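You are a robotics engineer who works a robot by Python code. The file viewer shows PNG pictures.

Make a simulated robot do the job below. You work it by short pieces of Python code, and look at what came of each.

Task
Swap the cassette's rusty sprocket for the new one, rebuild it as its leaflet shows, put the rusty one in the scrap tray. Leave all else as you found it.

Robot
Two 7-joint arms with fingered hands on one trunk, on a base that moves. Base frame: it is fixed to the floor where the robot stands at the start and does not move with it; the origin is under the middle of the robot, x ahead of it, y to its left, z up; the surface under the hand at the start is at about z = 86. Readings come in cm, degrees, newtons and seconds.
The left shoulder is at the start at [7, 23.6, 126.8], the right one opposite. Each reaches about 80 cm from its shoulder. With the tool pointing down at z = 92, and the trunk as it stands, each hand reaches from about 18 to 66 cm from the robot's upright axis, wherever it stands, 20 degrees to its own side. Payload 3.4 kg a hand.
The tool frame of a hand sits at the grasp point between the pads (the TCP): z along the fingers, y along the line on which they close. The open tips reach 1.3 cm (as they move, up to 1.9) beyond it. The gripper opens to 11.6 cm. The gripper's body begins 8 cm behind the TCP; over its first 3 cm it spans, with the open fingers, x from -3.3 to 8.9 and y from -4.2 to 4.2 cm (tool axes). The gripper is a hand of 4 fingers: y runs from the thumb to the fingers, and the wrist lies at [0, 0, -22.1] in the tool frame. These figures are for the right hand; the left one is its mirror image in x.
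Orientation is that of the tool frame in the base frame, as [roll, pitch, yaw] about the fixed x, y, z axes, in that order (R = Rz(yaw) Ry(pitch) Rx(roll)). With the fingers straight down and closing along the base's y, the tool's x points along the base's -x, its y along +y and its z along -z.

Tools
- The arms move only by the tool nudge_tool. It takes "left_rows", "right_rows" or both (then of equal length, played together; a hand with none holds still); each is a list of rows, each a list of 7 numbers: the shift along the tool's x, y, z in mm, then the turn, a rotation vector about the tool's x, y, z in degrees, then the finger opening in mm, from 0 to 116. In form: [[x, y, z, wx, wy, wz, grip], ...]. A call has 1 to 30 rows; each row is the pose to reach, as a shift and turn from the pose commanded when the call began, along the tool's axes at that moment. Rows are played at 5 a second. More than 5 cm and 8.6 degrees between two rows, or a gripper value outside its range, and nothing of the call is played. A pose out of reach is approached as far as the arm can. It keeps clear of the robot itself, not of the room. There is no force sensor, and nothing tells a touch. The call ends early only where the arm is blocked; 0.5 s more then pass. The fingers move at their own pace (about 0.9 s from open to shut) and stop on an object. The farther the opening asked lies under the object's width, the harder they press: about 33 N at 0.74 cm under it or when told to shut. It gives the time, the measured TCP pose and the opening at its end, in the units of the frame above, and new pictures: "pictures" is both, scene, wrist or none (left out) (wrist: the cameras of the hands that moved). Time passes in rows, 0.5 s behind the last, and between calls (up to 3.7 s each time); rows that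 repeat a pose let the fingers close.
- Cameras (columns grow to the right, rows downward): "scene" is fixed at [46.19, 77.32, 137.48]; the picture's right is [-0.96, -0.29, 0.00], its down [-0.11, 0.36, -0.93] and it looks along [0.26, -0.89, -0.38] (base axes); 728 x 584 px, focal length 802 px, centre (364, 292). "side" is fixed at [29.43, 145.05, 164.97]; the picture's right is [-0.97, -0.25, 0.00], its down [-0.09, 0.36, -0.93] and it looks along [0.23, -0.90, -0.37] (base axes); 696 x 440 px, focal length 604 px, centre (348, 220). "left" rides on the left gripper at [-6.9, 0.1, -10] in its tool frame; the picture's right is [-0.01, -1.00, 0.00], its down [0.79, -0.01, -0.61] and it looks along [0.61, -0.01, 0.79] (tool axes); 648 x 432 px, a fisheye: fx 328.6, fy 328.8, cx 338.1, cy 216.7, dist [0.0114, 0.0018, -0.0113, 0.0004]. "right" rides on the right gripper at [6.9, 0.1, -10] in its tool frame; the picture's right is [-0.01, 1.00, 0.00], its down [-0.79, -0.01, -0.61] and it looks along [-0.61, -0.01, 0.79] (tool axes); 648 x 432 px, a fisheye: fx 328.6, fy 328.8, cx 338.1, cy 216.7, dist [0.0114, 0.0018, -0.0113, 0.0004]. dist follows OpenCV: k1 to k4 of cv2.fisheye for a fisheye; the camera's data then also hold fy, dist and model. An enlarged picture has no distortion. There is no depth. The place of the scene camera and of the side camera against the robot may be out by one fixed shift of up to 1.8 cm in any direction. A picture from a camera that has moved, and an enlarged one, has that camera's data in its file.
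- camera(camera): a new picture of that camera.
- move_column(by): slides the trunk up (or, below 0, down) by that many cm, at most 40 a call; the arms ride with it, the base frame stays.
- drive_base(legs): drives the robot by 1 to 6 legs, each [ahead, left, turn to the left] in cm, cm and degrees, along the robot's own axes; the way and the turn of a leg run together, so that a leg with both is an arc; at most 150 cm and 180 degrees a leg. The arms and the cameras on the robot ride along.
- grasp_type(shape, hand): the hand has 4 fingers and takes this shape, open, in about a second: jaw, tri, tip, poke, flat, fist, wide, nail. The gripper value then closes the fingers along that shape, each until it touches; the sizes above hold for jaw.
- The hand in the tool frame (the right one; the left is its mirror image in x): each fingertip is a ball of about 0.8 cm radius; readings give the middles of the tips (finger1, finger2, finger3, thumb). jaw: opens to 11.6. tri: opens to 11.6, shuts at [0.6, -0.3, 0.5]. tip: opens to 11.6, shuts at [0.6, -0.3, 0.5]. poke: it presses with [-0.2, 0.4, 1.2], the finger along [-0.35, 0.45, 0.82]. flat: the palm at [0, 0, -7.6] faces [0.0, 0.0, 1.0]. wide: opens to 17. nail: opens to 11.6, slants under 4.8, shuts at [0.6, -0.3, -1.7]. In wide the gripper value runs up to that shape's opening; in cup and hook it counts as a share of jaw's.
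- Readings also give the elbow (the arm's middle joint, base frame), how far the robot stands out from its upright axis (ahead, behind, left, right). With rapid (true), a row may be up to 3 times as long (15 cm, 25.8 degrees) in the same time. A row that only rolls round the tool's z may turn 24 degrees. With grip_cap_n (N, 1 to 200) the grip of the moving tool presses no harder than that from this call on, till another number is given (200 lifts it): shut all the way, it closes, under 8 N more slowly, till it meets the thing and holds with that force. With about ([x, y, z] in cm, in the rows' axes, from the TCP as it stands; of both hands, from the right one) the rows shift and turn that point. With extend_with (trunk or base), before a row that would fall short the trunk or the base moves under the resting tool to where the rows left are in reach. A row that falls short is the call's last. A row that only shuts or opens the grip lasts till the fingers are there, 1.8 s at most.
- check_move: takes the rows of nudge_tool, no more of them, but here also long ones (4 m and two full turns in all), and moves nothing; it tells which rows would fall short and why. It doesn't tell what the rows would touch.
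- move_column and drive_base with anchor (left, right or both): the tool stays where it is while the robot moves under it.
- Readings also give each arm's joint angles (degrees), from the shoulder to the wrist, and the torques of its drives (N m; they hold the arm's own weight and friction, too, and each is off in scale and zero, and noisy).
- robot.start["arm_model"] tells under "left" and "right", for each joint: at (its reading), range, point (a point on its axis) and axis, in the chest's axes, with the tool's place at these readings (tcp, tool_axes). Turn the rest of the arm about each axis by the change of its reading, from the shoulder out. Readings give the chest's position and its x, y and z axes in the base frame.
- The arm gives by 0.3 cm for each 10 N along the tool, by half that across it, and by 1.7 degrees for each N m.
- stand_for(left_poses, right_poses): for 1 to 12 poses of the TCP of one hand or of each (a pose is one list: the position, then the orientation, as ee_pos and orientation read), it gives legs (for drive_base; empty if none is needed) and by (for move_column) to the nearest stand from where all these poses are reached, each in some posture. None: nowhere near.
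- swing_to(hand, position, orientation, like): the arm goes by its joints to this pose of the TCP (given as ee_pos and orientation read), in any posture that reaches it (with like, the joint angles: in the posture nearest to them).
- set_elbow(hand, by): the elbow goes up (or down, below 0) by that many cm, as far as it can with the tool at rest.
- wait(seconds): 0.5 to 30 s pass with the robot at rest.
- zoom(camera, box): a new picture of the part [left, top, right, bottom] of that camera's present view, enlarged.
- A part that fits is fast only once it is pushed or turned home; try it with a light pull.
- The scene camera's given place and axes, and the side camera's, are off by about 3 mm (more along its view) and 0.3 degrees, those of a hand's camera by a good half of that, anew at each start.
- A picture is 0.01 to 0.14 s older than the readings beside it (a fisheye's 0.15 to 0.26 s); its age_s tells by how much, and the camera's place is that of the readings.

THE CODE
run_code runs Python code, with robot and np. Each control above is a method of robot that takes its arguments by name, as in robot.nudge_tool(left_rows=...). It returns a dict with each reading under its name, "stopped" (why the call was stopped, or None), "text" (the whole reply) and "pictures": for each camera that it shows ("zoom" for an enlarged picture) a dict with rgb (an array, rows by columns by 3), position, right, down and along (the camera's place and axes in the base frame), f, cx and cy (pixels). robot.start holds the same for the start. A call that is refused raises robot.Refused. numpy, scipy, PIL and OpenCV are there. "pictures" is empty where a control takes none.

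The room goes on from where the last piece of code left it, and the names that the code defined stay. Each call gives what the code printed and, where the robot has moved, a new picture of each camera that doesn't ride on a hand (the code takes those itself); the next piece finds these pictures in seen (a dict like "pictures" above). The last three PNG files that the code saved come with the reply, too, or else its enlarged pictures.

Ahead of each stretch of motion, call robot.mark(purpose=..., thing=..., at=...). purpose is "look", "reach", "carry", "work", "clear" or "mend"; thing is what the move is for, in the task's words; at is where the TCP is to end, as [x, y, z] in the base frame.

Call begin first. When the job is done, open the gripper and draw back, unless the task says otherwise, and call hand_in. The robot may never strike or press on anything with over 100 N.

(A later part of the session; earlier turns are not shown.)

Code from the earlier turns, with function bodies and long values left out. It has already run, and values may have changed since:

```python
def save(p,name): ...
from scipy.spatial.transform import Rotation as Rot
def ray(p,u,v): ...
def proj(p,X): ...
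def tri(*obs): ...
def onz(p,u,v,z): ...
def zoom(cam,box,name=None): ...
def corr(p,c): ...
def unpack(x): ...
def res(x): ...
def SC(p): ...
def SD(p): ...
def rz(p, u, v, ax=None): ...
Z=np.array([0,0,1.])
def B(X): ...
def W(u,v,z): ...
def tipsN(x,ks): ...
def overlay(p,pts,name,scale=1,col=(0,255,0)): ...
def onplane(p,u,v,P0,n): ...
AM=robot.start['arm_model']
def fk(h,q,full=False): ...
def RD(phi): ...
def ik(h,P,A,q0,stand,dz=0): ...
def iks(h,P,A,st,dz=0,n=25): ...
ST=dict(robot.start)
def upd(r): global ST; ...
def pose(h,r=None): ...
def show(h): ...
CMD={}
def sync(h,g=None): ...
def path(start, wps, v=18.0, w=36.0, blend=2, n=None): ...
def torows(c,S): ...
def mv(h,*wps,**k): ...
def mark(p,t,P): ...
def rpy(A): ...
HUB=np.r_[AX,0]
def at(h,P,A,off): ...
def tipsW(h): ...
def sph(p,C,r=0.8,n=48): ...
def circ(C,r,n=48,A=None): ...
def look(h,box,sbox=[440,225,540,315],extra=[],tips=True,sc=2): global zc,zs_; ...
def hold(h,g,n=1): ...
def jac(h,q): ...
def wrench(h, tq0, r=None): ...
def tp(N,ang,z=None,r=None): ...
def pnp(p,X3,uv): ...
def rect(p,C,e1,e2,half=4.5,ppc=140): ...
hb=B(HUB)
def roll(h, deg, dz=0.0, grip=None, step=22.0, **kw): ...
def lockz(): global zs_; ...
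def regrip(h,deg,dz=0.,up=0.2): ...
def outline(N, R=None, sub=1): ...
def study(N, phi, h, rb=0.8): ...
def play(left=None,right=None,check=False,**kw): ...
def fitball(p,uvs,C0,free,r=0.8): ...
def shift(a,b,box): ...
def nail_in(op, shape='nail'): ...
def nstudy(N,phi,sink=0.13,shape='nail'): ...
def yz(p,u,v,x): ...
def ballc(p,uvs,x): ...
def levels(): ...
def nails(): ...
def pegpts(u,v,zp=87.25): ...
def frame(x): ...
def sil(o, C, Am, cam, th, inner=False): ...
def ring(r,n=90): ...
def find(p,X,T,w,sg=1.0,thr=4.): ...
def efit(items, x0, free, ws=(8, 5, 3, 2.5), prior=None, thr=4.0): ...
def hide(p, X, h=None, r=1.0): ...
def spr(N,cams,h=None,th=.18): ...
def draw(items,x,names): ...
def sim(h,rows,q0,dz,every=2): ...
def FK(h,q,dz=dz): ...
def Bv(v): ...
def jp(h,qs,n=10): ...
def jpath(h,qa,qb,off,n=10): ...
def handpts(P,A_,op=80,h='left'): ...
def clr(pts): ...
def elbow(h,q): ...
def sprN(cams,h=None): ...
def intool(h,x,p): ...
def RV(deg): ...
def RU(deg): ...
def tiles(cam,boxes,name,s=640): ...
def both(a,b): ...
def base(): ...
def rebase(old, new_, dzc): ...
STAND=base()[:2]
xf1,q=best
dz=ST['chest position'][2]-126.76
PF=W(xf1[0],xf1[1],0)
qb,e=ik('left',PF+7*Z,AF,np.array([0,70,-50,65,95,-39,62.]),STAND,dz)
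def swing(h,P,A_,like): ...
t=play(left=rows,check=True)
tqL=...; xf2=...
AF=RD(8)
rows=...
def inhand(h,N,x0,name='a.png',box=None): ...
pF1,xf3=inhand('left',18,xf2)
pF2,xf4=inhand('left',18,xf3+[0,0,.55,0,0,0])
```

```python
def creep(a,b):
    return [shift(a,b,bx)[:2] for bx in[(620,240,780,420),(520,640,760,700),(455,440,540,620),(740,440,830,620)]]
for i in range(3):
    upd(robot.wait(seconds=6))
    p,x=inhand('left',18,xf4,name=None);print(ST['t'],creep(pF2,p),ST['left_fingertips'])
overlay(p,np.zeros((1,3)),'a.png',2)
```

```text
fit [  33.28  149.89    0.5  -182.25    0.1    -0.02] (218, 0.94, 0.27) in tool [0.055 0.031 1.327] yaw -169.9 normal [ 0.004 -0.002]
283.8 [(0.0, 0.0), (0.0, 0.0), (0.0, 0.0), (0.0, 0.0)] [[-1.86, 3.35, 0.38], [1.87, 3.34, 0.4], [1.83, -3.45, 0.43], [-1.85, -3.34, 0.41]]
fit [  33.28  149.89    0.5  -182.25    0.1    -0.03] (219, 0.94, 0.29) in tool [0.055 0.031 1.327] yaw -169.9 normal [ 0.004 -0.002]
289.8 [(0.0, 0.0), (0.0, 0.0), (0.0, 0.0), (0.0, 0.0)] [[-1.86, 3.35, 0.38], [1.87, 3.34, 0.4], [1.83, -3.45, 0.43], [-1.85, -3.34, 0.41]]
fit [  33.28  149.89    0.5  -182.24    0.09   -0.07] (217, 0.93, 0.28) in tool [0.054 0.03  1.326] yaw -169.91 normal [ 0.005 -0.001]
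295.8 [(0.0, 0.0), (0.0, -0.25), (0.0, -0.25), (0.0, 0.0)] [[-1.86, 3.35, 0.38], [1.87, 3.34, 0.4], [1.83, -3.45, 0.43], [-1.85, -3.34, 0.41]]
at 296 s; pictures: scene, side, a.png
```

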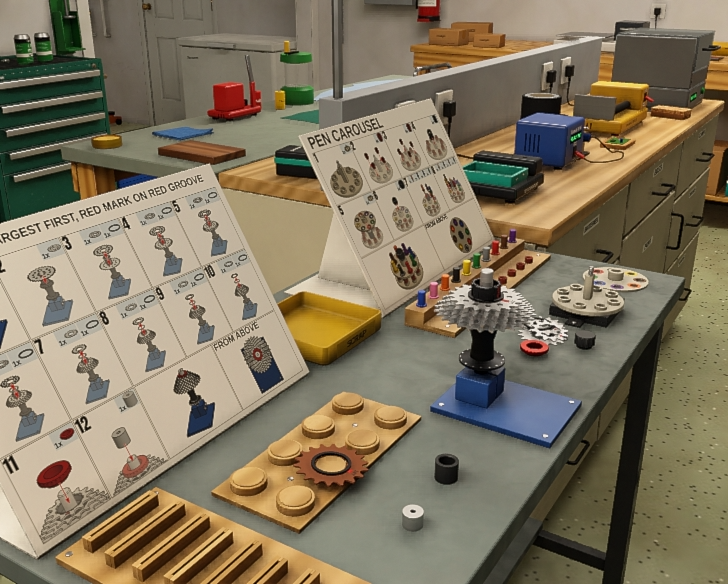

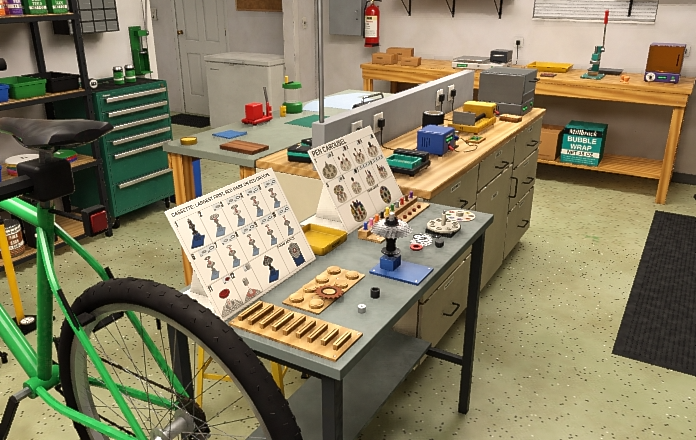

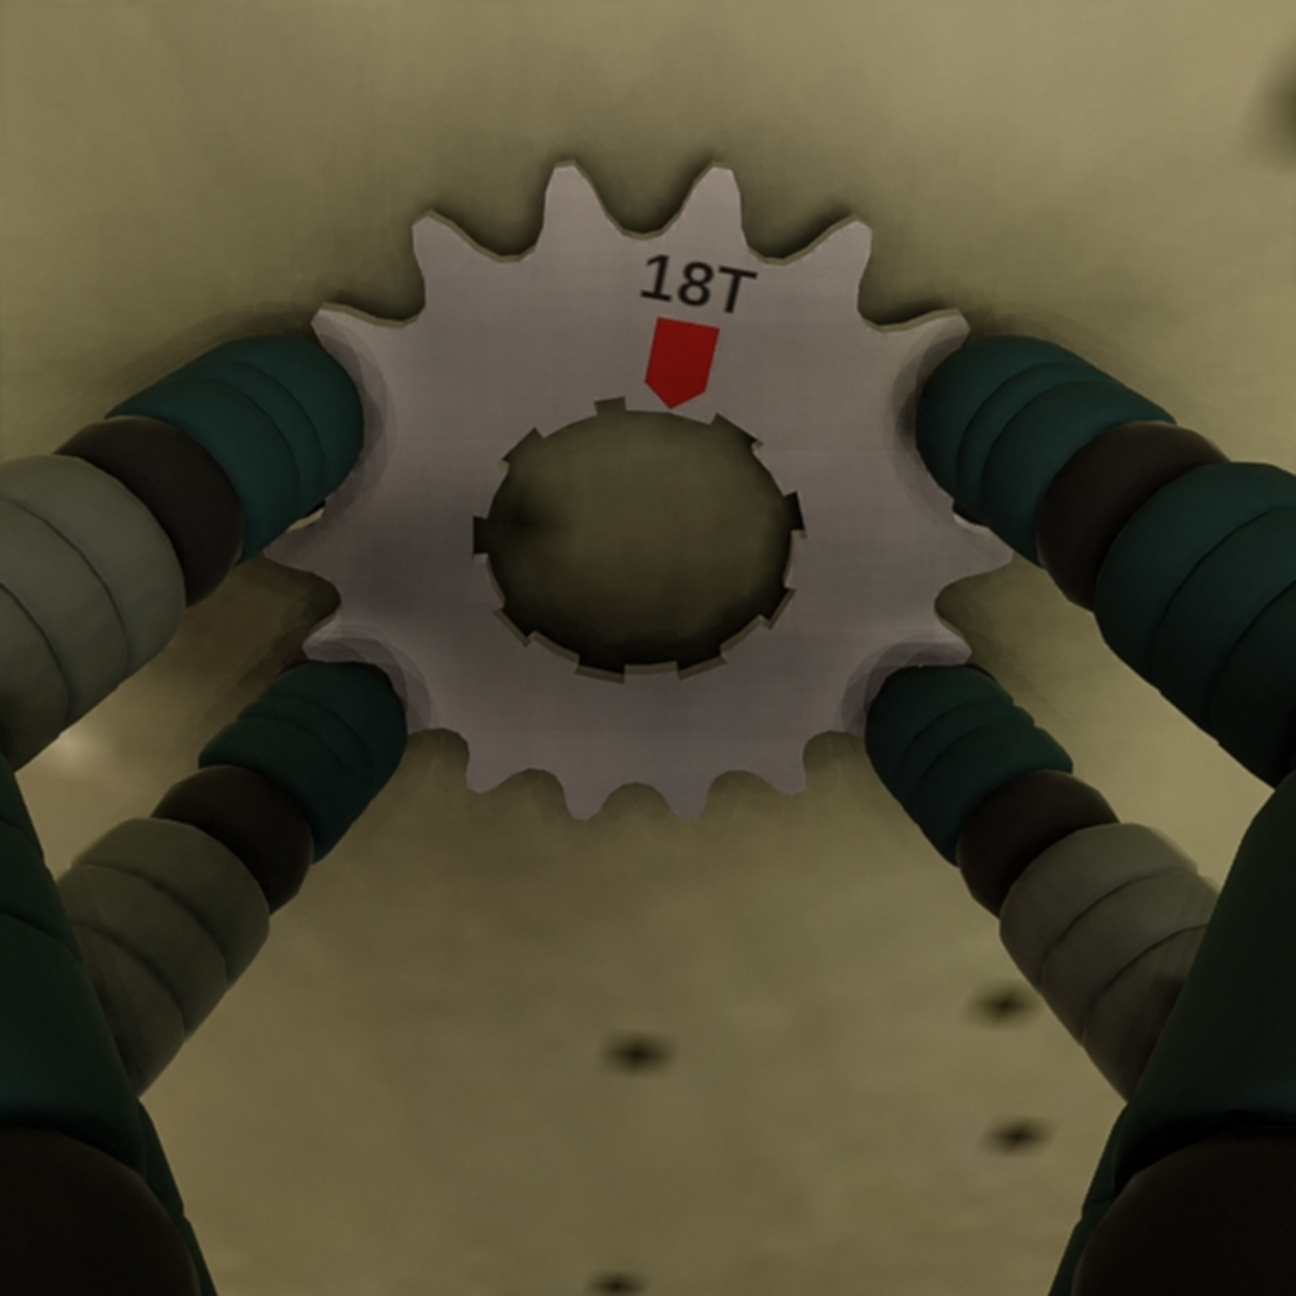

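```python
mark('carry','new sprocket',HUB+101.6*Z)
def column(by):
    r=upd(robot.move_column(by=by));b=np.array(ST['robot x, y, heading']);rebase(b,b,by);global dz;dz=ST['chest position'][2]-126.76;return r
def drive(legs):
    global STAND
    b0=np.array(ST['robot x, y, heading']);r=upd(robot.drive_base(legs=legs));rebase(b0,np.array(ST['robot x, y, heading']),0);STAND=base()[:2];print('base',np.round(base(),2));return r
def grip_ok(ref,h='left'):
    p=zoom(h,[190,90,490,330]);s=creep(ref,p);print('t',ST['t'],'shift',s,'opening',ST[h+'_grip_width']);return p,np.abs(s).max()<1.6
column(4)
p,ok=grip_ok(pF2)
if ok:
    drive([[0,-87,0]]);p,ok=grip_ok(pF2);show('left')
overlay(p,np.zeros((1,3)),'a.png',2)
```

```text
t 296.8 shift [(0.0, 0.0), (20.75, 25.0), (13.25, -25.0), (0.0, -0.25)] opening 5.14
at 297 s; pictures: scene, side, a.png
```

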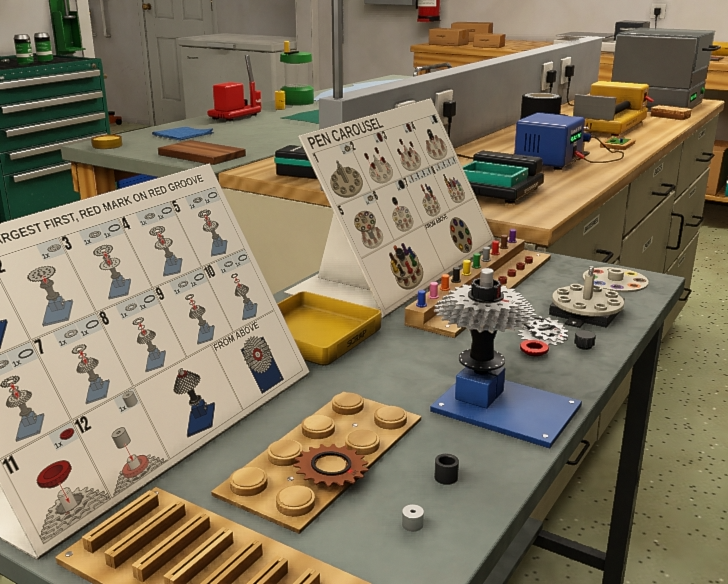

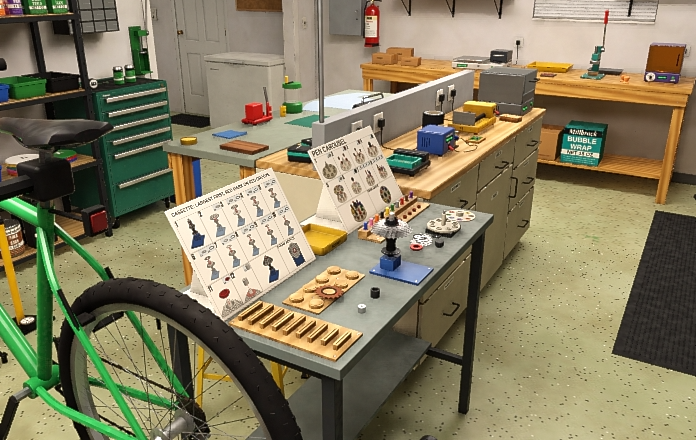

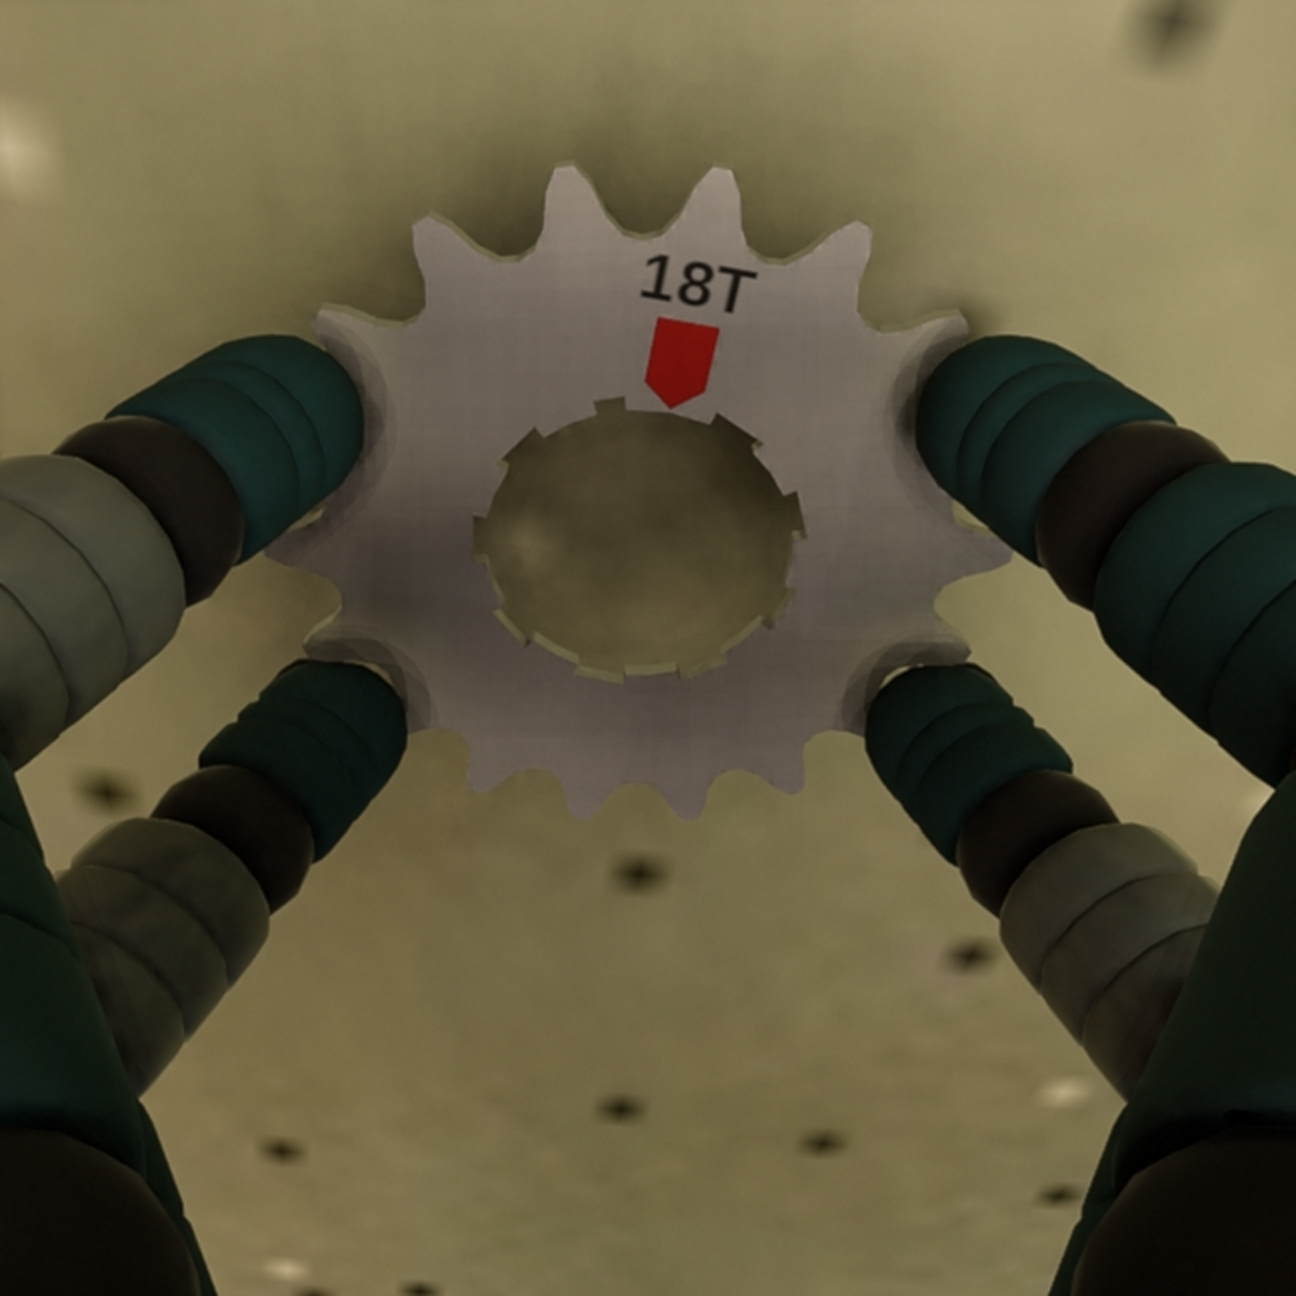

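```python
import inspect
from PIL import Image
for c in ['left','right','side']:
    p=robot.camera(camera=c)['pictures'][c]
    Image.fromarray(np.array(p['rgb']).astype(np.uint8)).resize((p['rgb'].shape[1]*2,p['rgb'].shape[0]*2)).save(f'v_{c}.png')
```

```text
at 297 s; pictures: v_left.png, v_right.png, v_side.png
```

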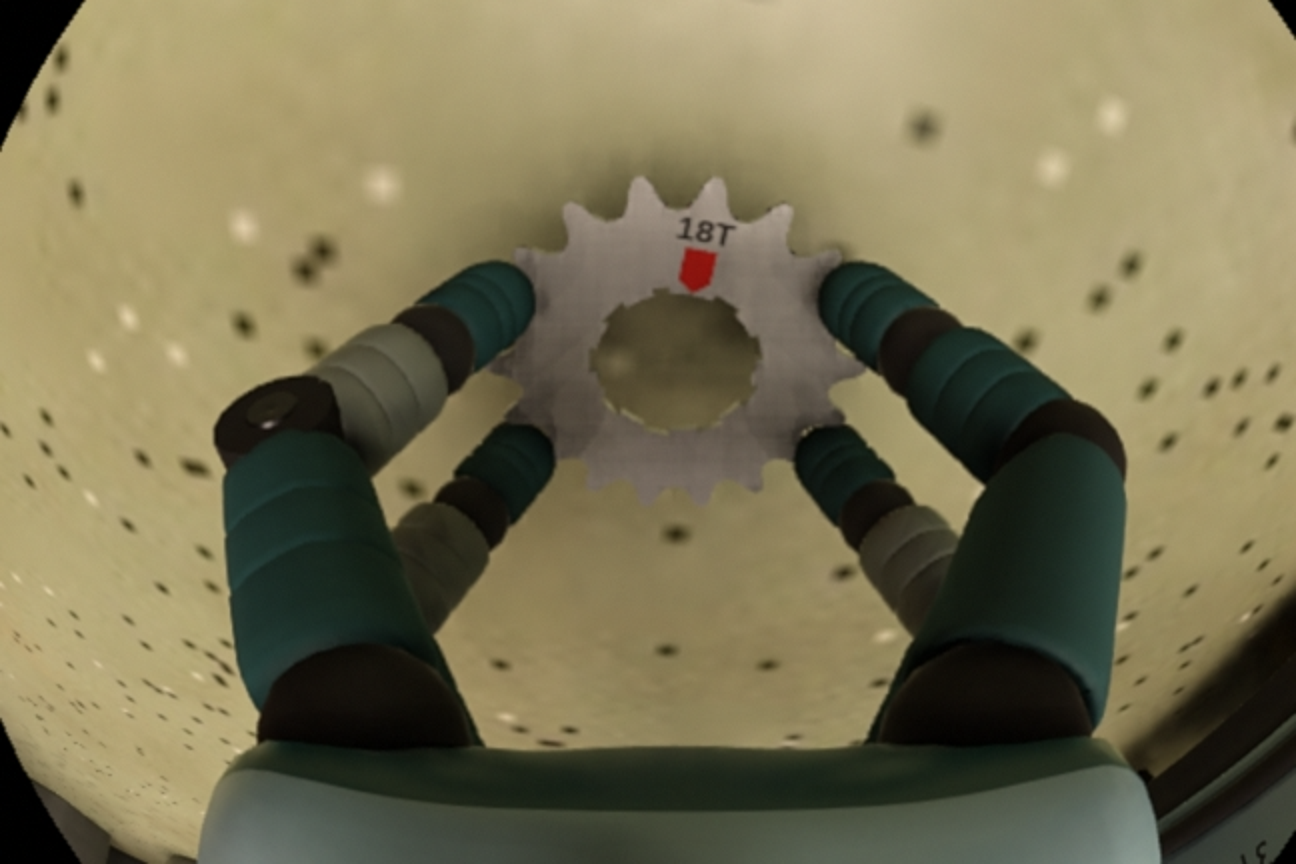

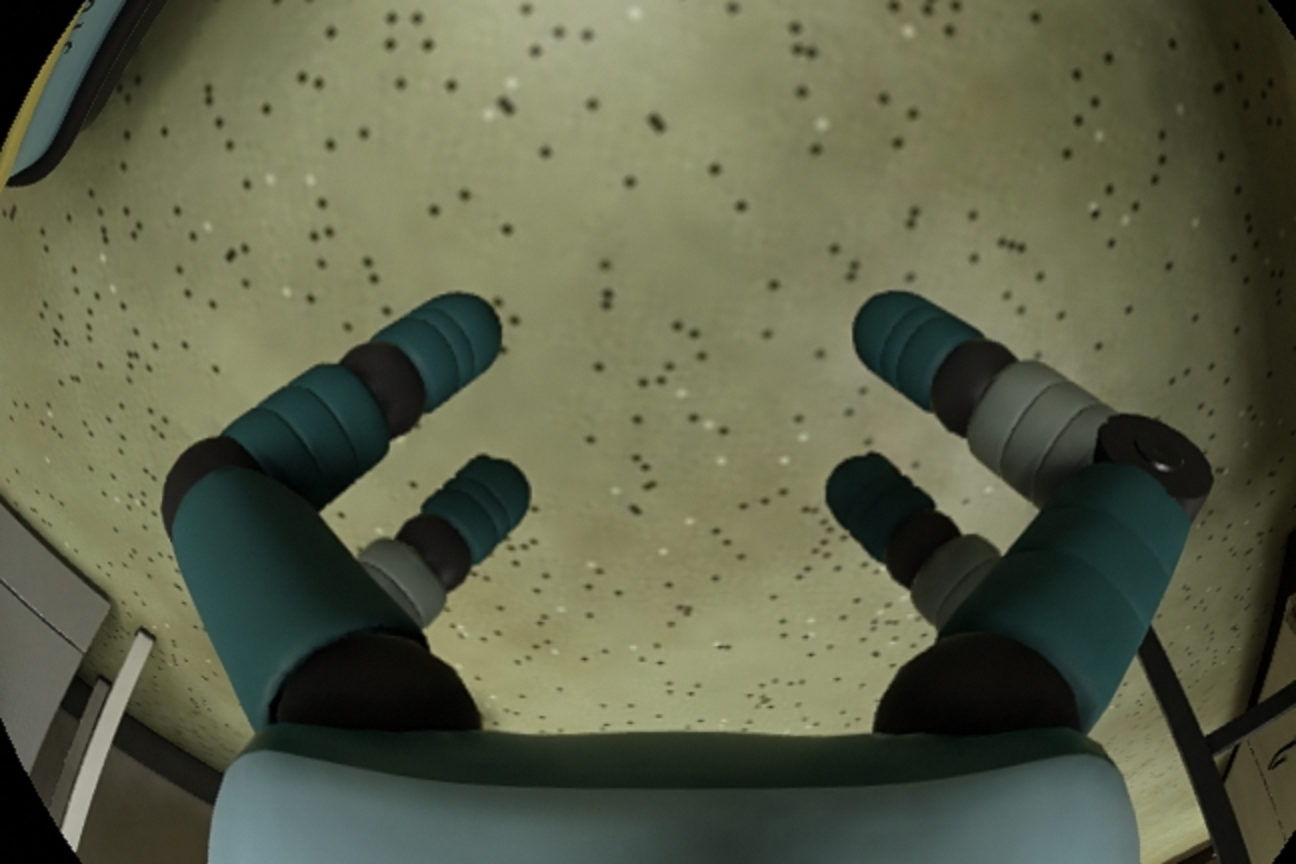

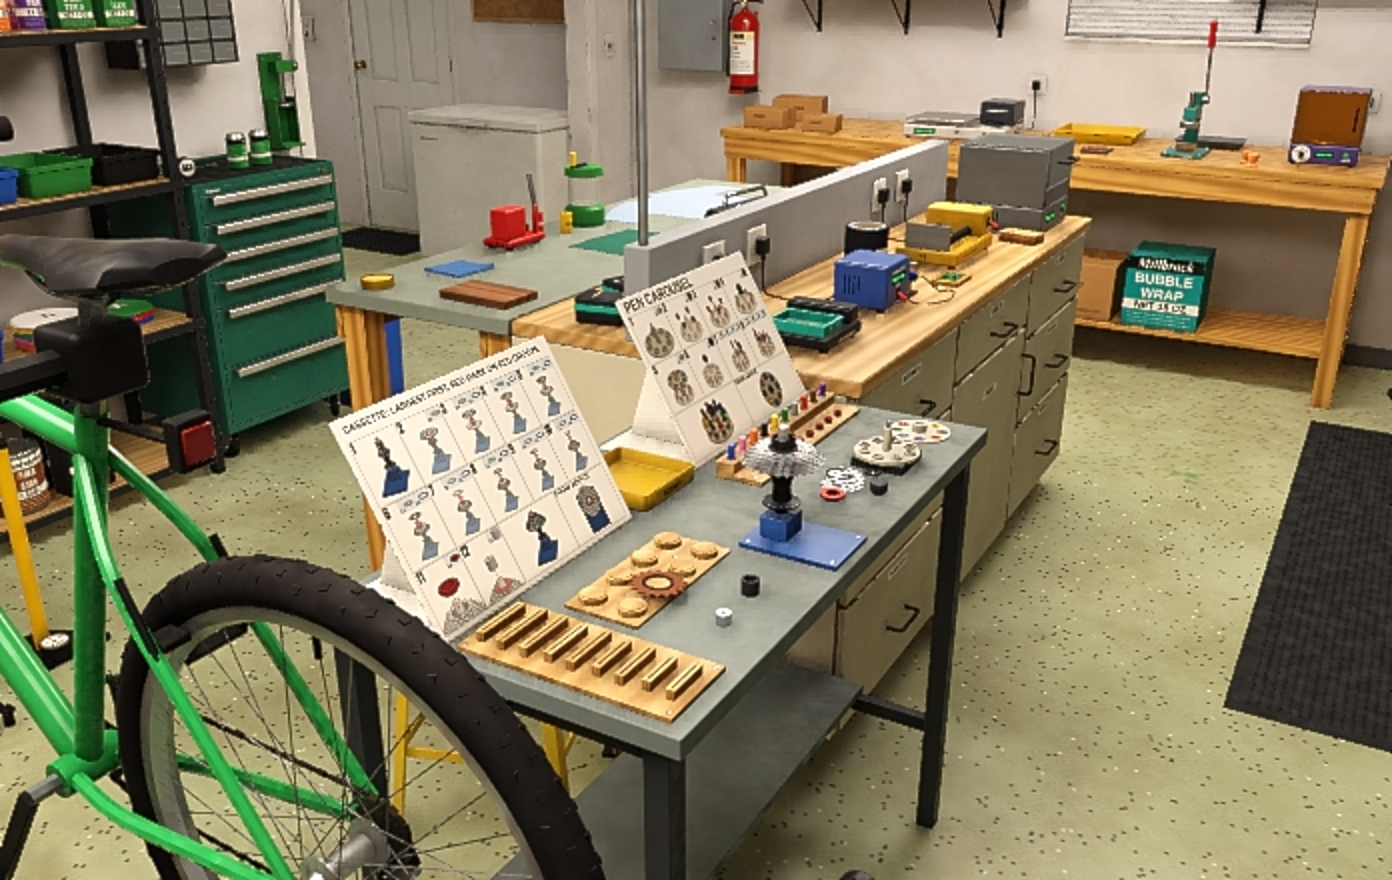

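```python
pG0=zoom('left',[190,90,490,330])
mark('carry','new sprocket',W(33.4,63.1,5.9))
r=drive([[0,-87,0]]);print(r['stopped']);show('left');show('right')
pG1=zoom('left',[190,90,490,330])
print(shift(pG0,pG1,(620,240,780,420)))
p=robot.camera(camera='left')['pictures']['left'];Image.fromarray(np.array(p['rgb']).astype(np.uint8)).resize((1296,864)).save('v_left.png')
```

```text
base [  9.55   3.28 -16.  ]
None
left t 301.4 bench [33.545 63.538  5.82 ] rot vs down [-0.02  0.3   7.45] grip 5.14 jaw q [-10.2, 74.1, -39.4, 63.7, 97.8, -38.8, 72.2] elbow [17. 53. 52.]
   tips [[-1.86, 3.35, 0.38], [1.87, 3.34, 0.4], [1.83, -3.45, 0.43], [-1.85, -3.34, 0.41]] tq [2.15, 12.32, 3.48, -2.37, -0.01, -0.2, -0.06]
right t 301.4 bench [ 30.334 -48.545  35.   ] rot vs down [   0.11   -0.22 -125.45] grip 5.98 nail q [81.5, 130.6, -93.3, 125.4, -91.3, 78.6, -150.1] elbow [  1. -43.  63.]
   tips [[1.9, 3.84, -0.71], [-1.89, 3.78, -0.61], [-1.85, -3.79, -0.7], [1.87, -3.81, -0.52]] tq [-1.42, 1.61, 5.99, 0.16, -0.01, 0.02, 0.06]
(0.0, -0.25, 0.97)
at 301 s; pictures: scene, side, v_left.png
```

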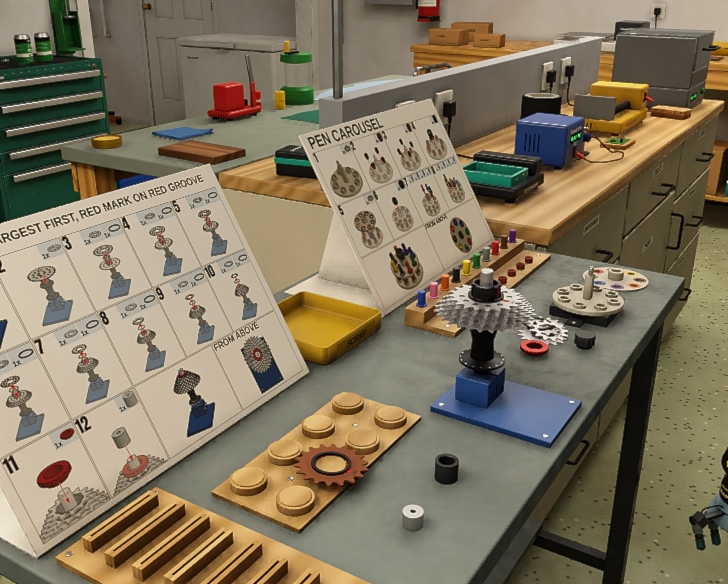

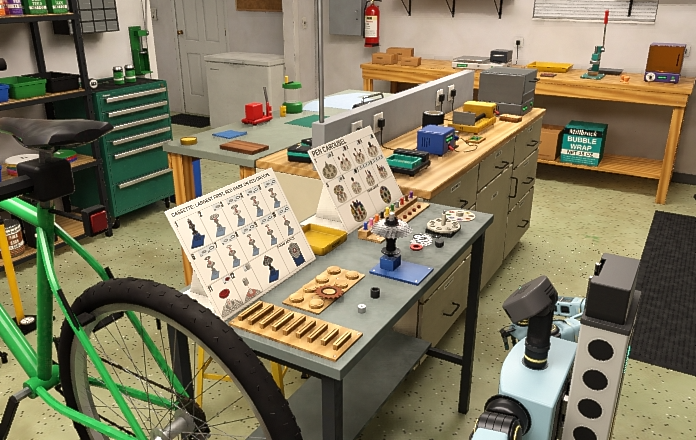

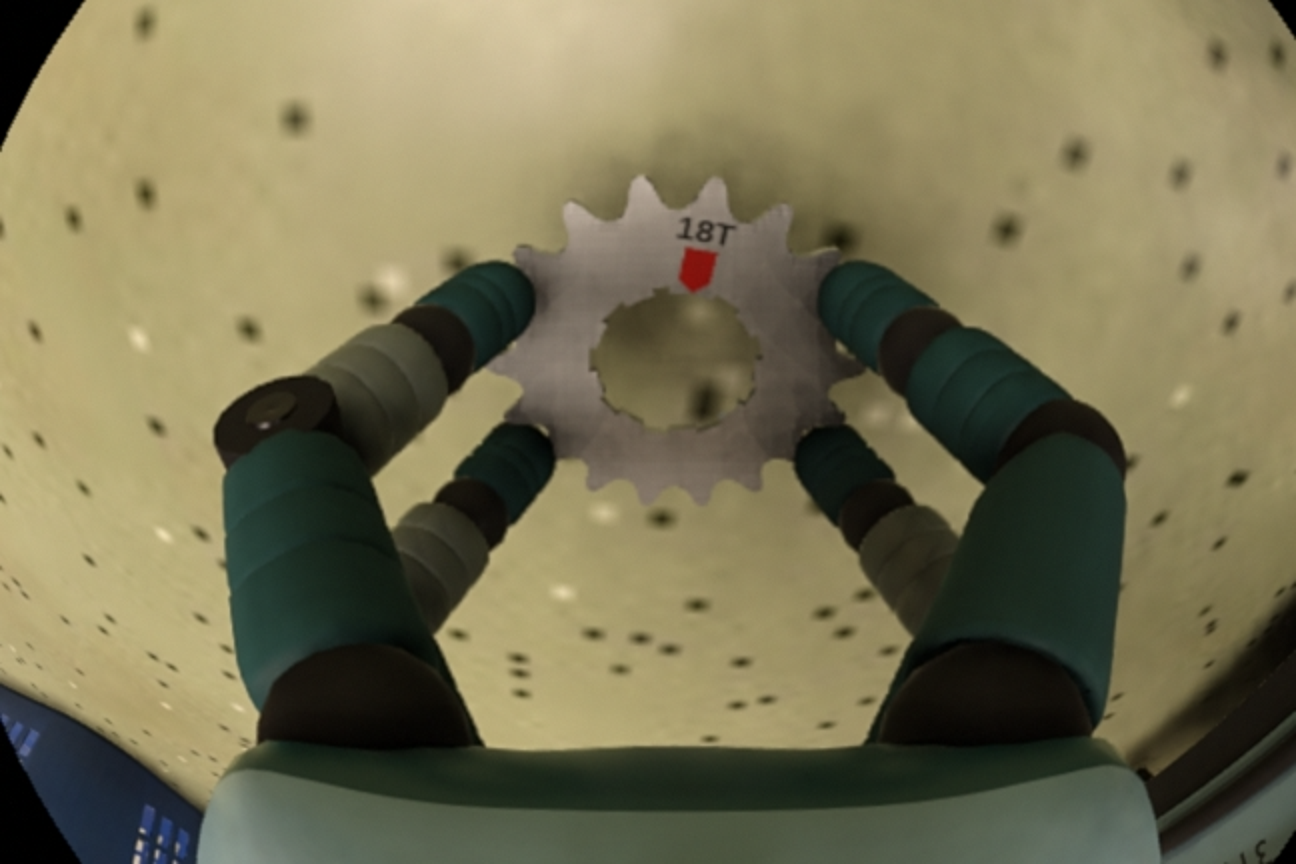

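```python
mark('carry','new sprocket',W(33.5,63.5,75.9))
r=column(40);print(r['stopped'])
pG2=zoom('left',[190,90,490,330]);s=shift(pG0,pG2,(620,240,780,420));print(s)
if abs(s[0])<3 and abs(s[1])<3:
    r=column(30);print(r['stopped'])
    pG2=zoom('left',[190,90,490,330]);print(shift(pG0,pG2,(620,240,780,420)))
show('left');show('right');print(dz,STAND)
p=robot.camera(camera='left')['pictures']['left'];Image.fromarray(np.array(p['rgb']).astype(np.uint8)).resize((1296,864)).save('v_left.png')
```

```text
None
(0.0, -0.5, 0.88)
None
(0.0, -0.5, 0.92)
left t 311.4 bench [33.687 63.547 75.79 ] rot vs down [-0.02  0.3   7.45] grip 5.14 jaw q [-9.8, 73.9, -39.6, 63.4, 97.8, -38.9, 72.0] elbow [ 17.  53. 121.]
   tips [[-1.86, 3.35, 0.38], [1.87, 3.34, 0.4], [1.83, -3.45, 0.43], [-1.85, -3.34, 0.41]] tq [2.11, 13.18, 2.85, -1.87, -0.03, -0.01, 0.0]
right t 311.4 bench [ 30.386 -48.468 104.91 ] rot vs down [   0.11   -0.22 -125.45] grip 5.98 nail q [81.5, 130.4, -93.6, 125.3, -91.4, 78.4, -150.2] elbow [  1. -43. 133.]
   tips [[1.9, 3.84, -0.71], [-1.89, 3.78, -0.61], [-1.85, -3.79, -0.7], [1.87, -3.81, -0.52]] tq [-0.75, 1.67, 6.52, 0.33, 0.16, 0.09, 0.04]
4.140000000000001 (np.float64(9.550192998267306), np.float64(3.280276466373851))
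at 311 s; pictures: scene, side, v_left.png
```

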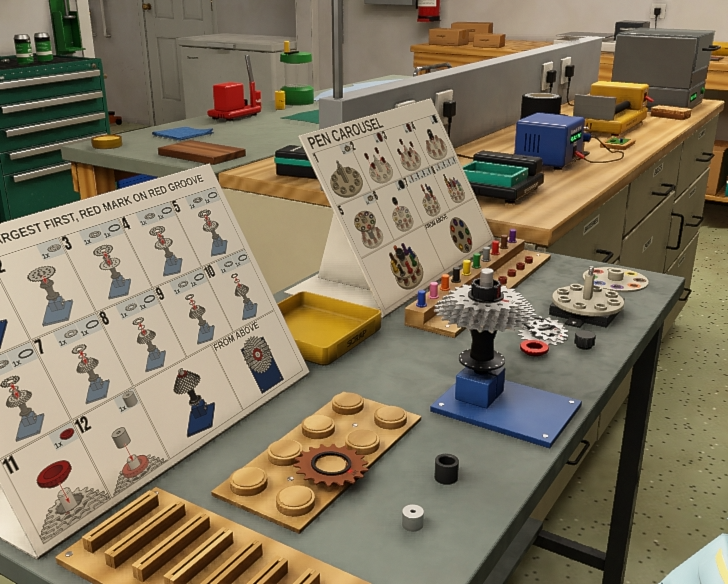

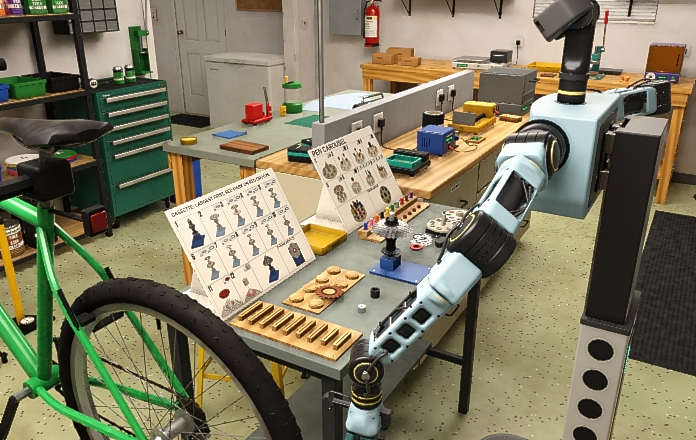

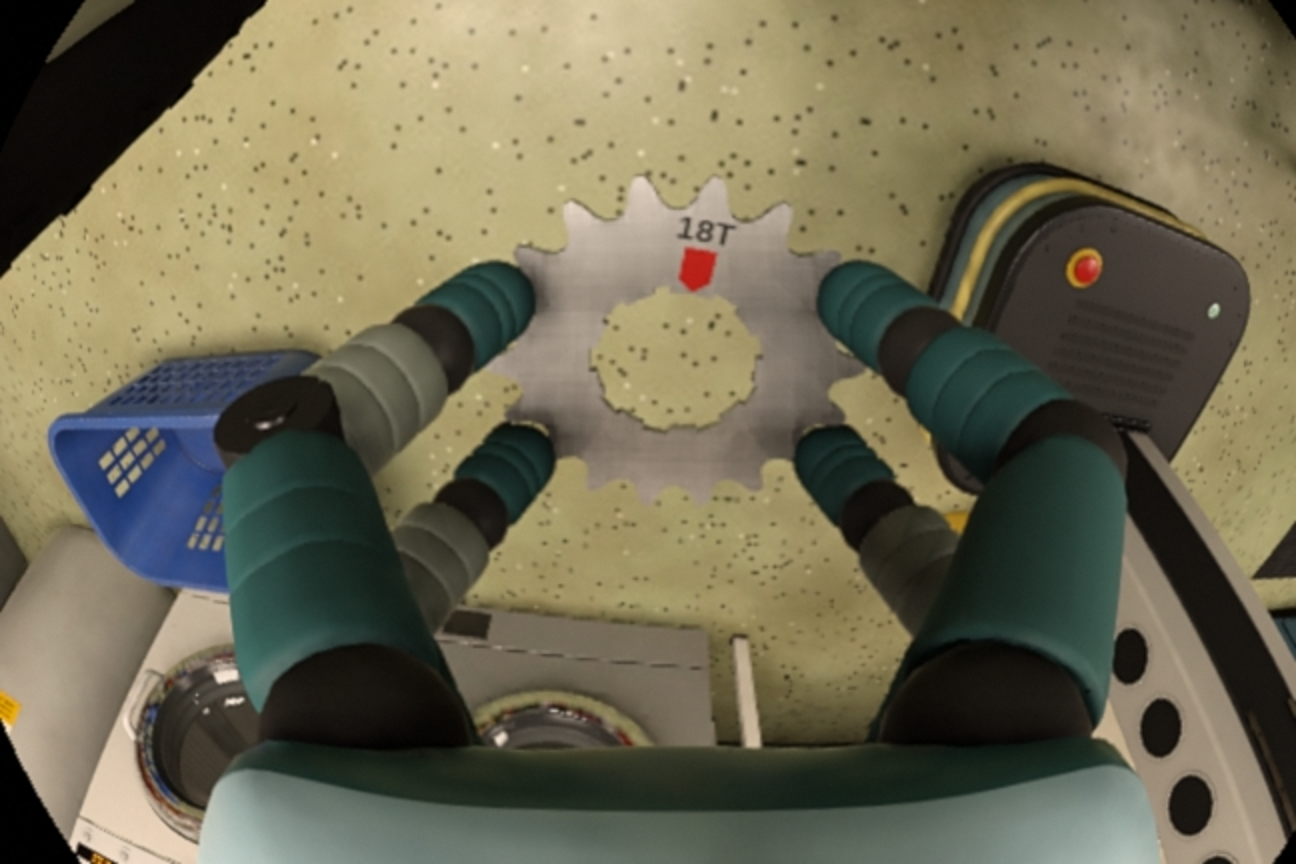

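```python
print(AM['left']['range'])
print(B(CMD['left'][0]))
wps=[(W(33.5,58,95),RD(0),0),(W(48,36,101),RD(-60),0),(W(55,16,106.5),RD(-130),0),(W(hb[0],hb[1],106.5),RD(-170),0)]
pa=mv('left',*wps,v=14,w=32,blend=3)
q=np.array(ST['left_joint angles'])
for i,s in enumerate(pa):
    q,e=ik('left',s[0],s[1],q,STAND,dz)
    if i%3==0 or i==len(pa)-1: print(i,B(s[0]).round(1),q.round(0),round(e,2))
print(play(left=pa,check=True))
```

```text
[[-66.0, 170.0], [-23.0, 147.0], [-147.0, 147.0], [2.0, 144.0], [-164.0, 164.0], [-115.0, 115.0], [-172.0, 172.0]]
[33.554 63.547 75.9  ]
0 [33.6 63.3 76.6] [-11.  76. -40.  66.  98. -39.  73.] 0.0
3 [33.5 61.2 84. ] [-16.  97. -46.  88. 109. -30.  79.] 0.0
6 [33.5 58.9 92. ] [ -8. 116. -54. 105. 118. -28.  76.] 0.0
9 [36.3 53.7 96.2] [ -8. 124. -47. 116. 113. -30.  77.] 0.0
12 [40.8 46.9 98. ] [-15. 125. -29. 121. 105. -36.  78.] 0.0
15 [45.3 40.1 99.9] [-27. 127.  -7. 122. 105. -42.  74.] 0.0
18 [ 48.8  33.8 101.6] [-38. 134.  10. 120. 108. -45.  64.] 0.0
21 [ 50.7  28.3 103.1] [-44. 140.  22. 118. 112. -48.  51.] 0.0
24 [ 52.6  22.8 104.6] [-49. 146.  32. 113. 115. -52.  37.] 0.0
27 [ 54.5  17.4 106.1] [-61. 147.  51. 106. 109. -64.  25.] 0.0
30 [ 56.   12.  106.5] [-66. 147.  59. 106. 106. -66.  10.] 3.11
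33 [ 57.4   6.6 106.5] [-66. 147.  61. 107. 105. -63.  -7.] 7.27
35 [ 57.8   4.9 106.5] [-66. 147.  62. 108. 105. -62. -12.] 8.68
every row is in reach
left fingertips at the last pose, as now bent (base frame): [[55.0, -13.9, 106.0], [58.8, -14.3, 106.0], [59.4, -7.6, 106.0], [55.6, -7.2, 106.0]]
at 311 s; pictures: scene, side
```

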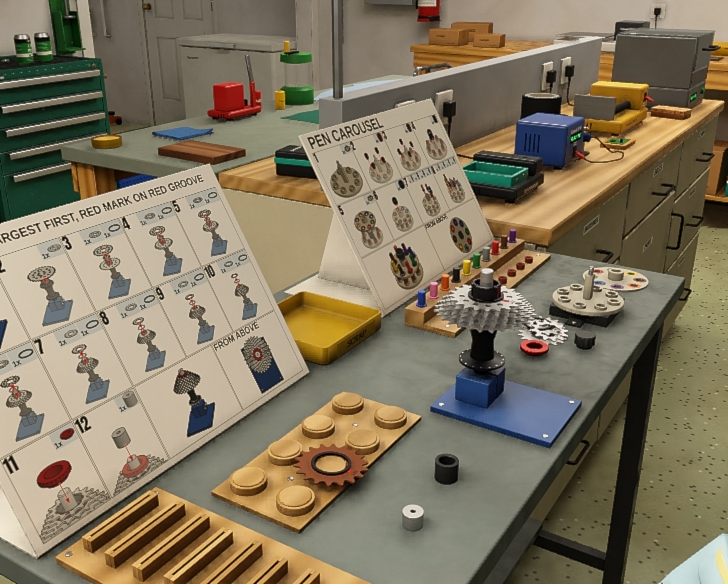

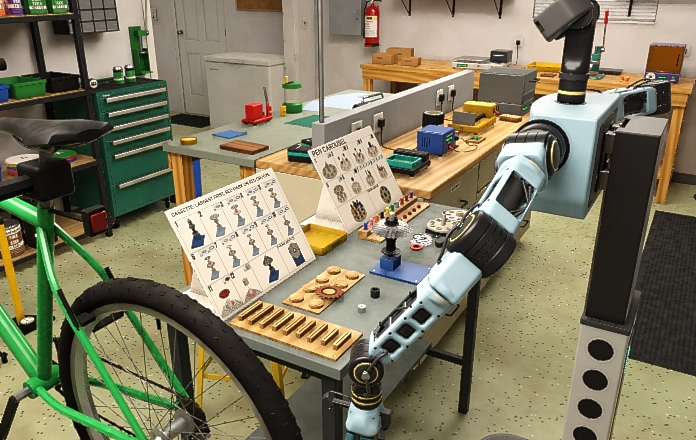

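```python
for m,q in iks('left',W(hb[0],hb[1],103),RD(190),STAND,dz,n=40)[:24]:
    print(round(m,1),q.round(0))
```

```text
36.3 [  97.   13. -109.   82.   99.  -74.  -13.]
31.5 [ 86.  16. -95.  82.  87. -83. -13.]
30.8 [ 102.   11. -116.   82.  106.  -69.  -15.]
13.1 [ 114.    3. -133.   82.  -54.   57.  159.]
9.4 [  60.   10.  -61.   82. -123.  106.  160.]
7.9 [  58.    9.  -59.   82.   54. -107.  -21.]
5.9 [  56.    8.  -56.   82.   50. -109.  -23.]
4.9 [ 86.  16. -95.  82. -93.  83. 167.]
1.9 [  51.    4.  -49.   82.   42. -113.  -27.]
0.0 [  49.    2.  -45.   82.   37. -115.  -30.]
0.0 [  49.    2.  -45.   82.   37. -115.  -30.]
0.0 [  49.    2.  -45.   82. -143.  115.  150.]
at 311 s; pictures: none, as the robot has not moved
```

```python
wps=[(W(33.5,58,94),RD(-25),0),(W(47,37,101),RD(-85),0),(W(55.5,14,106.3),RD(-150),0),(W(hb[0],hb[1],106.0),RD(-170),0,10),(W(hb[0],hb[1],104.3),RD(-170),0,6)]
pa=mv('left',*wps,v=16,w=38,blend=3,n=30)
R_=torows(CMD['left'],pa)
st=[np.linalg.norm(b[0]-a[0]) for a,b in zip([CMD['left']]+pa,pa)];ro=[np.degrees(Rot.from_matrix(b[1]@a[1].T).magnitude()) for a,b in zip([CMD['left']]+pa,pa)]
print(len(pa),np.round(st,1),np.round(ro,1))
print([B(s[0]).round(1).tolist() for s in pa[-8:]])
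c=play(left=pa,check=True);print(c)
```

```text
30 [0.9 2.4 3.3 3.3 3.3 3.3 2.9 3.  3.3 3.3 3.3 3.3 3.3 3.3 3.1 3.  3.  3.  3.  3.  3.  3.  2.8 2.3 2.1 2.1 2.  1.3 0.8 0.3] [1.5 4.1 5.6 5.6 5.6 5.7 6.3 7.3 7.6 7.6 7.6 7.6 7.6 7.6 7.7 7.8 7.8 7.8 7.8 7.8 7.8 7.8 6.9 5.3 4.4 4.3 4.2 2.4 0.5 0. ]
[[55.3, 14.2, 106.1], [56.0, 12.1, 106.2], [56.5, 10.1, 106.2], [57.0, 8.1, 106.1], [57.5, 6.2, 106.0], [57.8, 5.1, 105.4], [57.8, 4.9, 104.6], [57.8, 4.9, 104.3]]
every row is in reach
left fingertips at the last pose, as now bent (base frame): [[55.0, -13.9, 103.8], [58.8, -14.3, 103.8], [59.4, -7.6, 103.8], [55.6, -7.2, 103.8]]
at 311 s; pictures: scene, side
```

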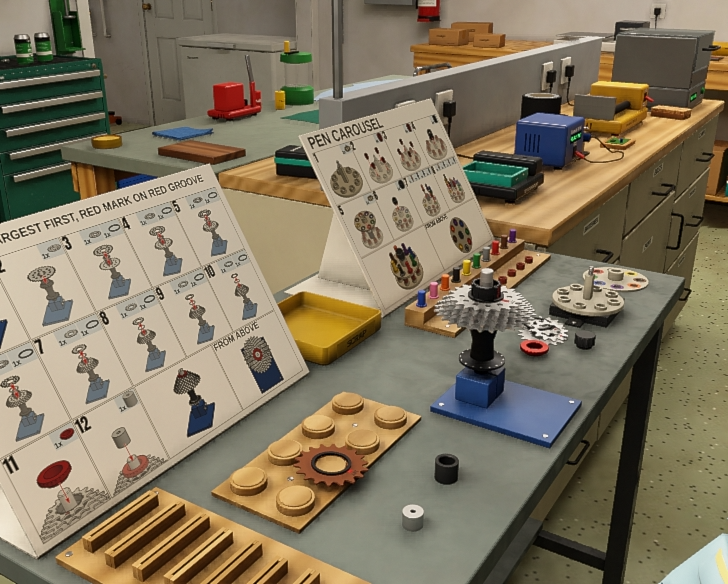

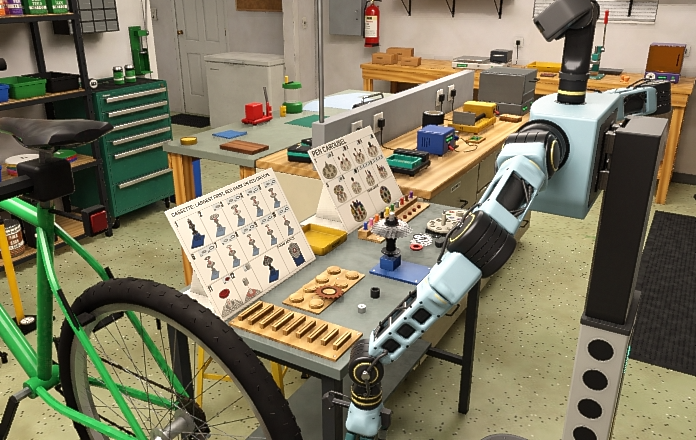

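```python
wps=[(W(33.5,58,94),RD(-25),0),(W(47,37,101),RD(-85),0),(W(55.5,14,106.3),RD(-150),0),(W(hb[0],hb[1],106.0),RD(-170),0,10),(W(hb[0],hb[1],105.2),RD(-170),0,5)]
pa=mv('left',*wps,v=16,w=38,blend=3,n=30)
mark('carry','new sprocket',pa[-1][0])
r=play(left=pa)
pG3=zoom('left',[190,90,490,330]);print(shift(pG0,pG3,(620,240,780,420)))
look('left',[190,90,490,330],[430,225,550,315],tips=True)
```

```text
left t 319.8 bench [ 58.046   4.994 105.16 ] rot vs down [   0.3     0.03 -169.95] grip 0.0 jaw q [78.1, 16.7, -81.5, 84.6, 78.0, -93.7, -13.0] elbow [ 43.  32. 126.]
   tips [[-1.95, 0.58, 0.35], [1.9, 0.64, 0.53], [1.87, -0.54, 0.45], [-1.86, -0.68, 0.41]] tq [12.12, 0.34, 6.06, 0.1, -0.05, -0.23, -0.01]
   err(bench) [ 0.234  0.128 -0.04 ] [-0.02 -0.2   0.05]
(25.0, -20.5, 0.29)
at 320 s; pictures: scene, side, z1.png, z2.png
```

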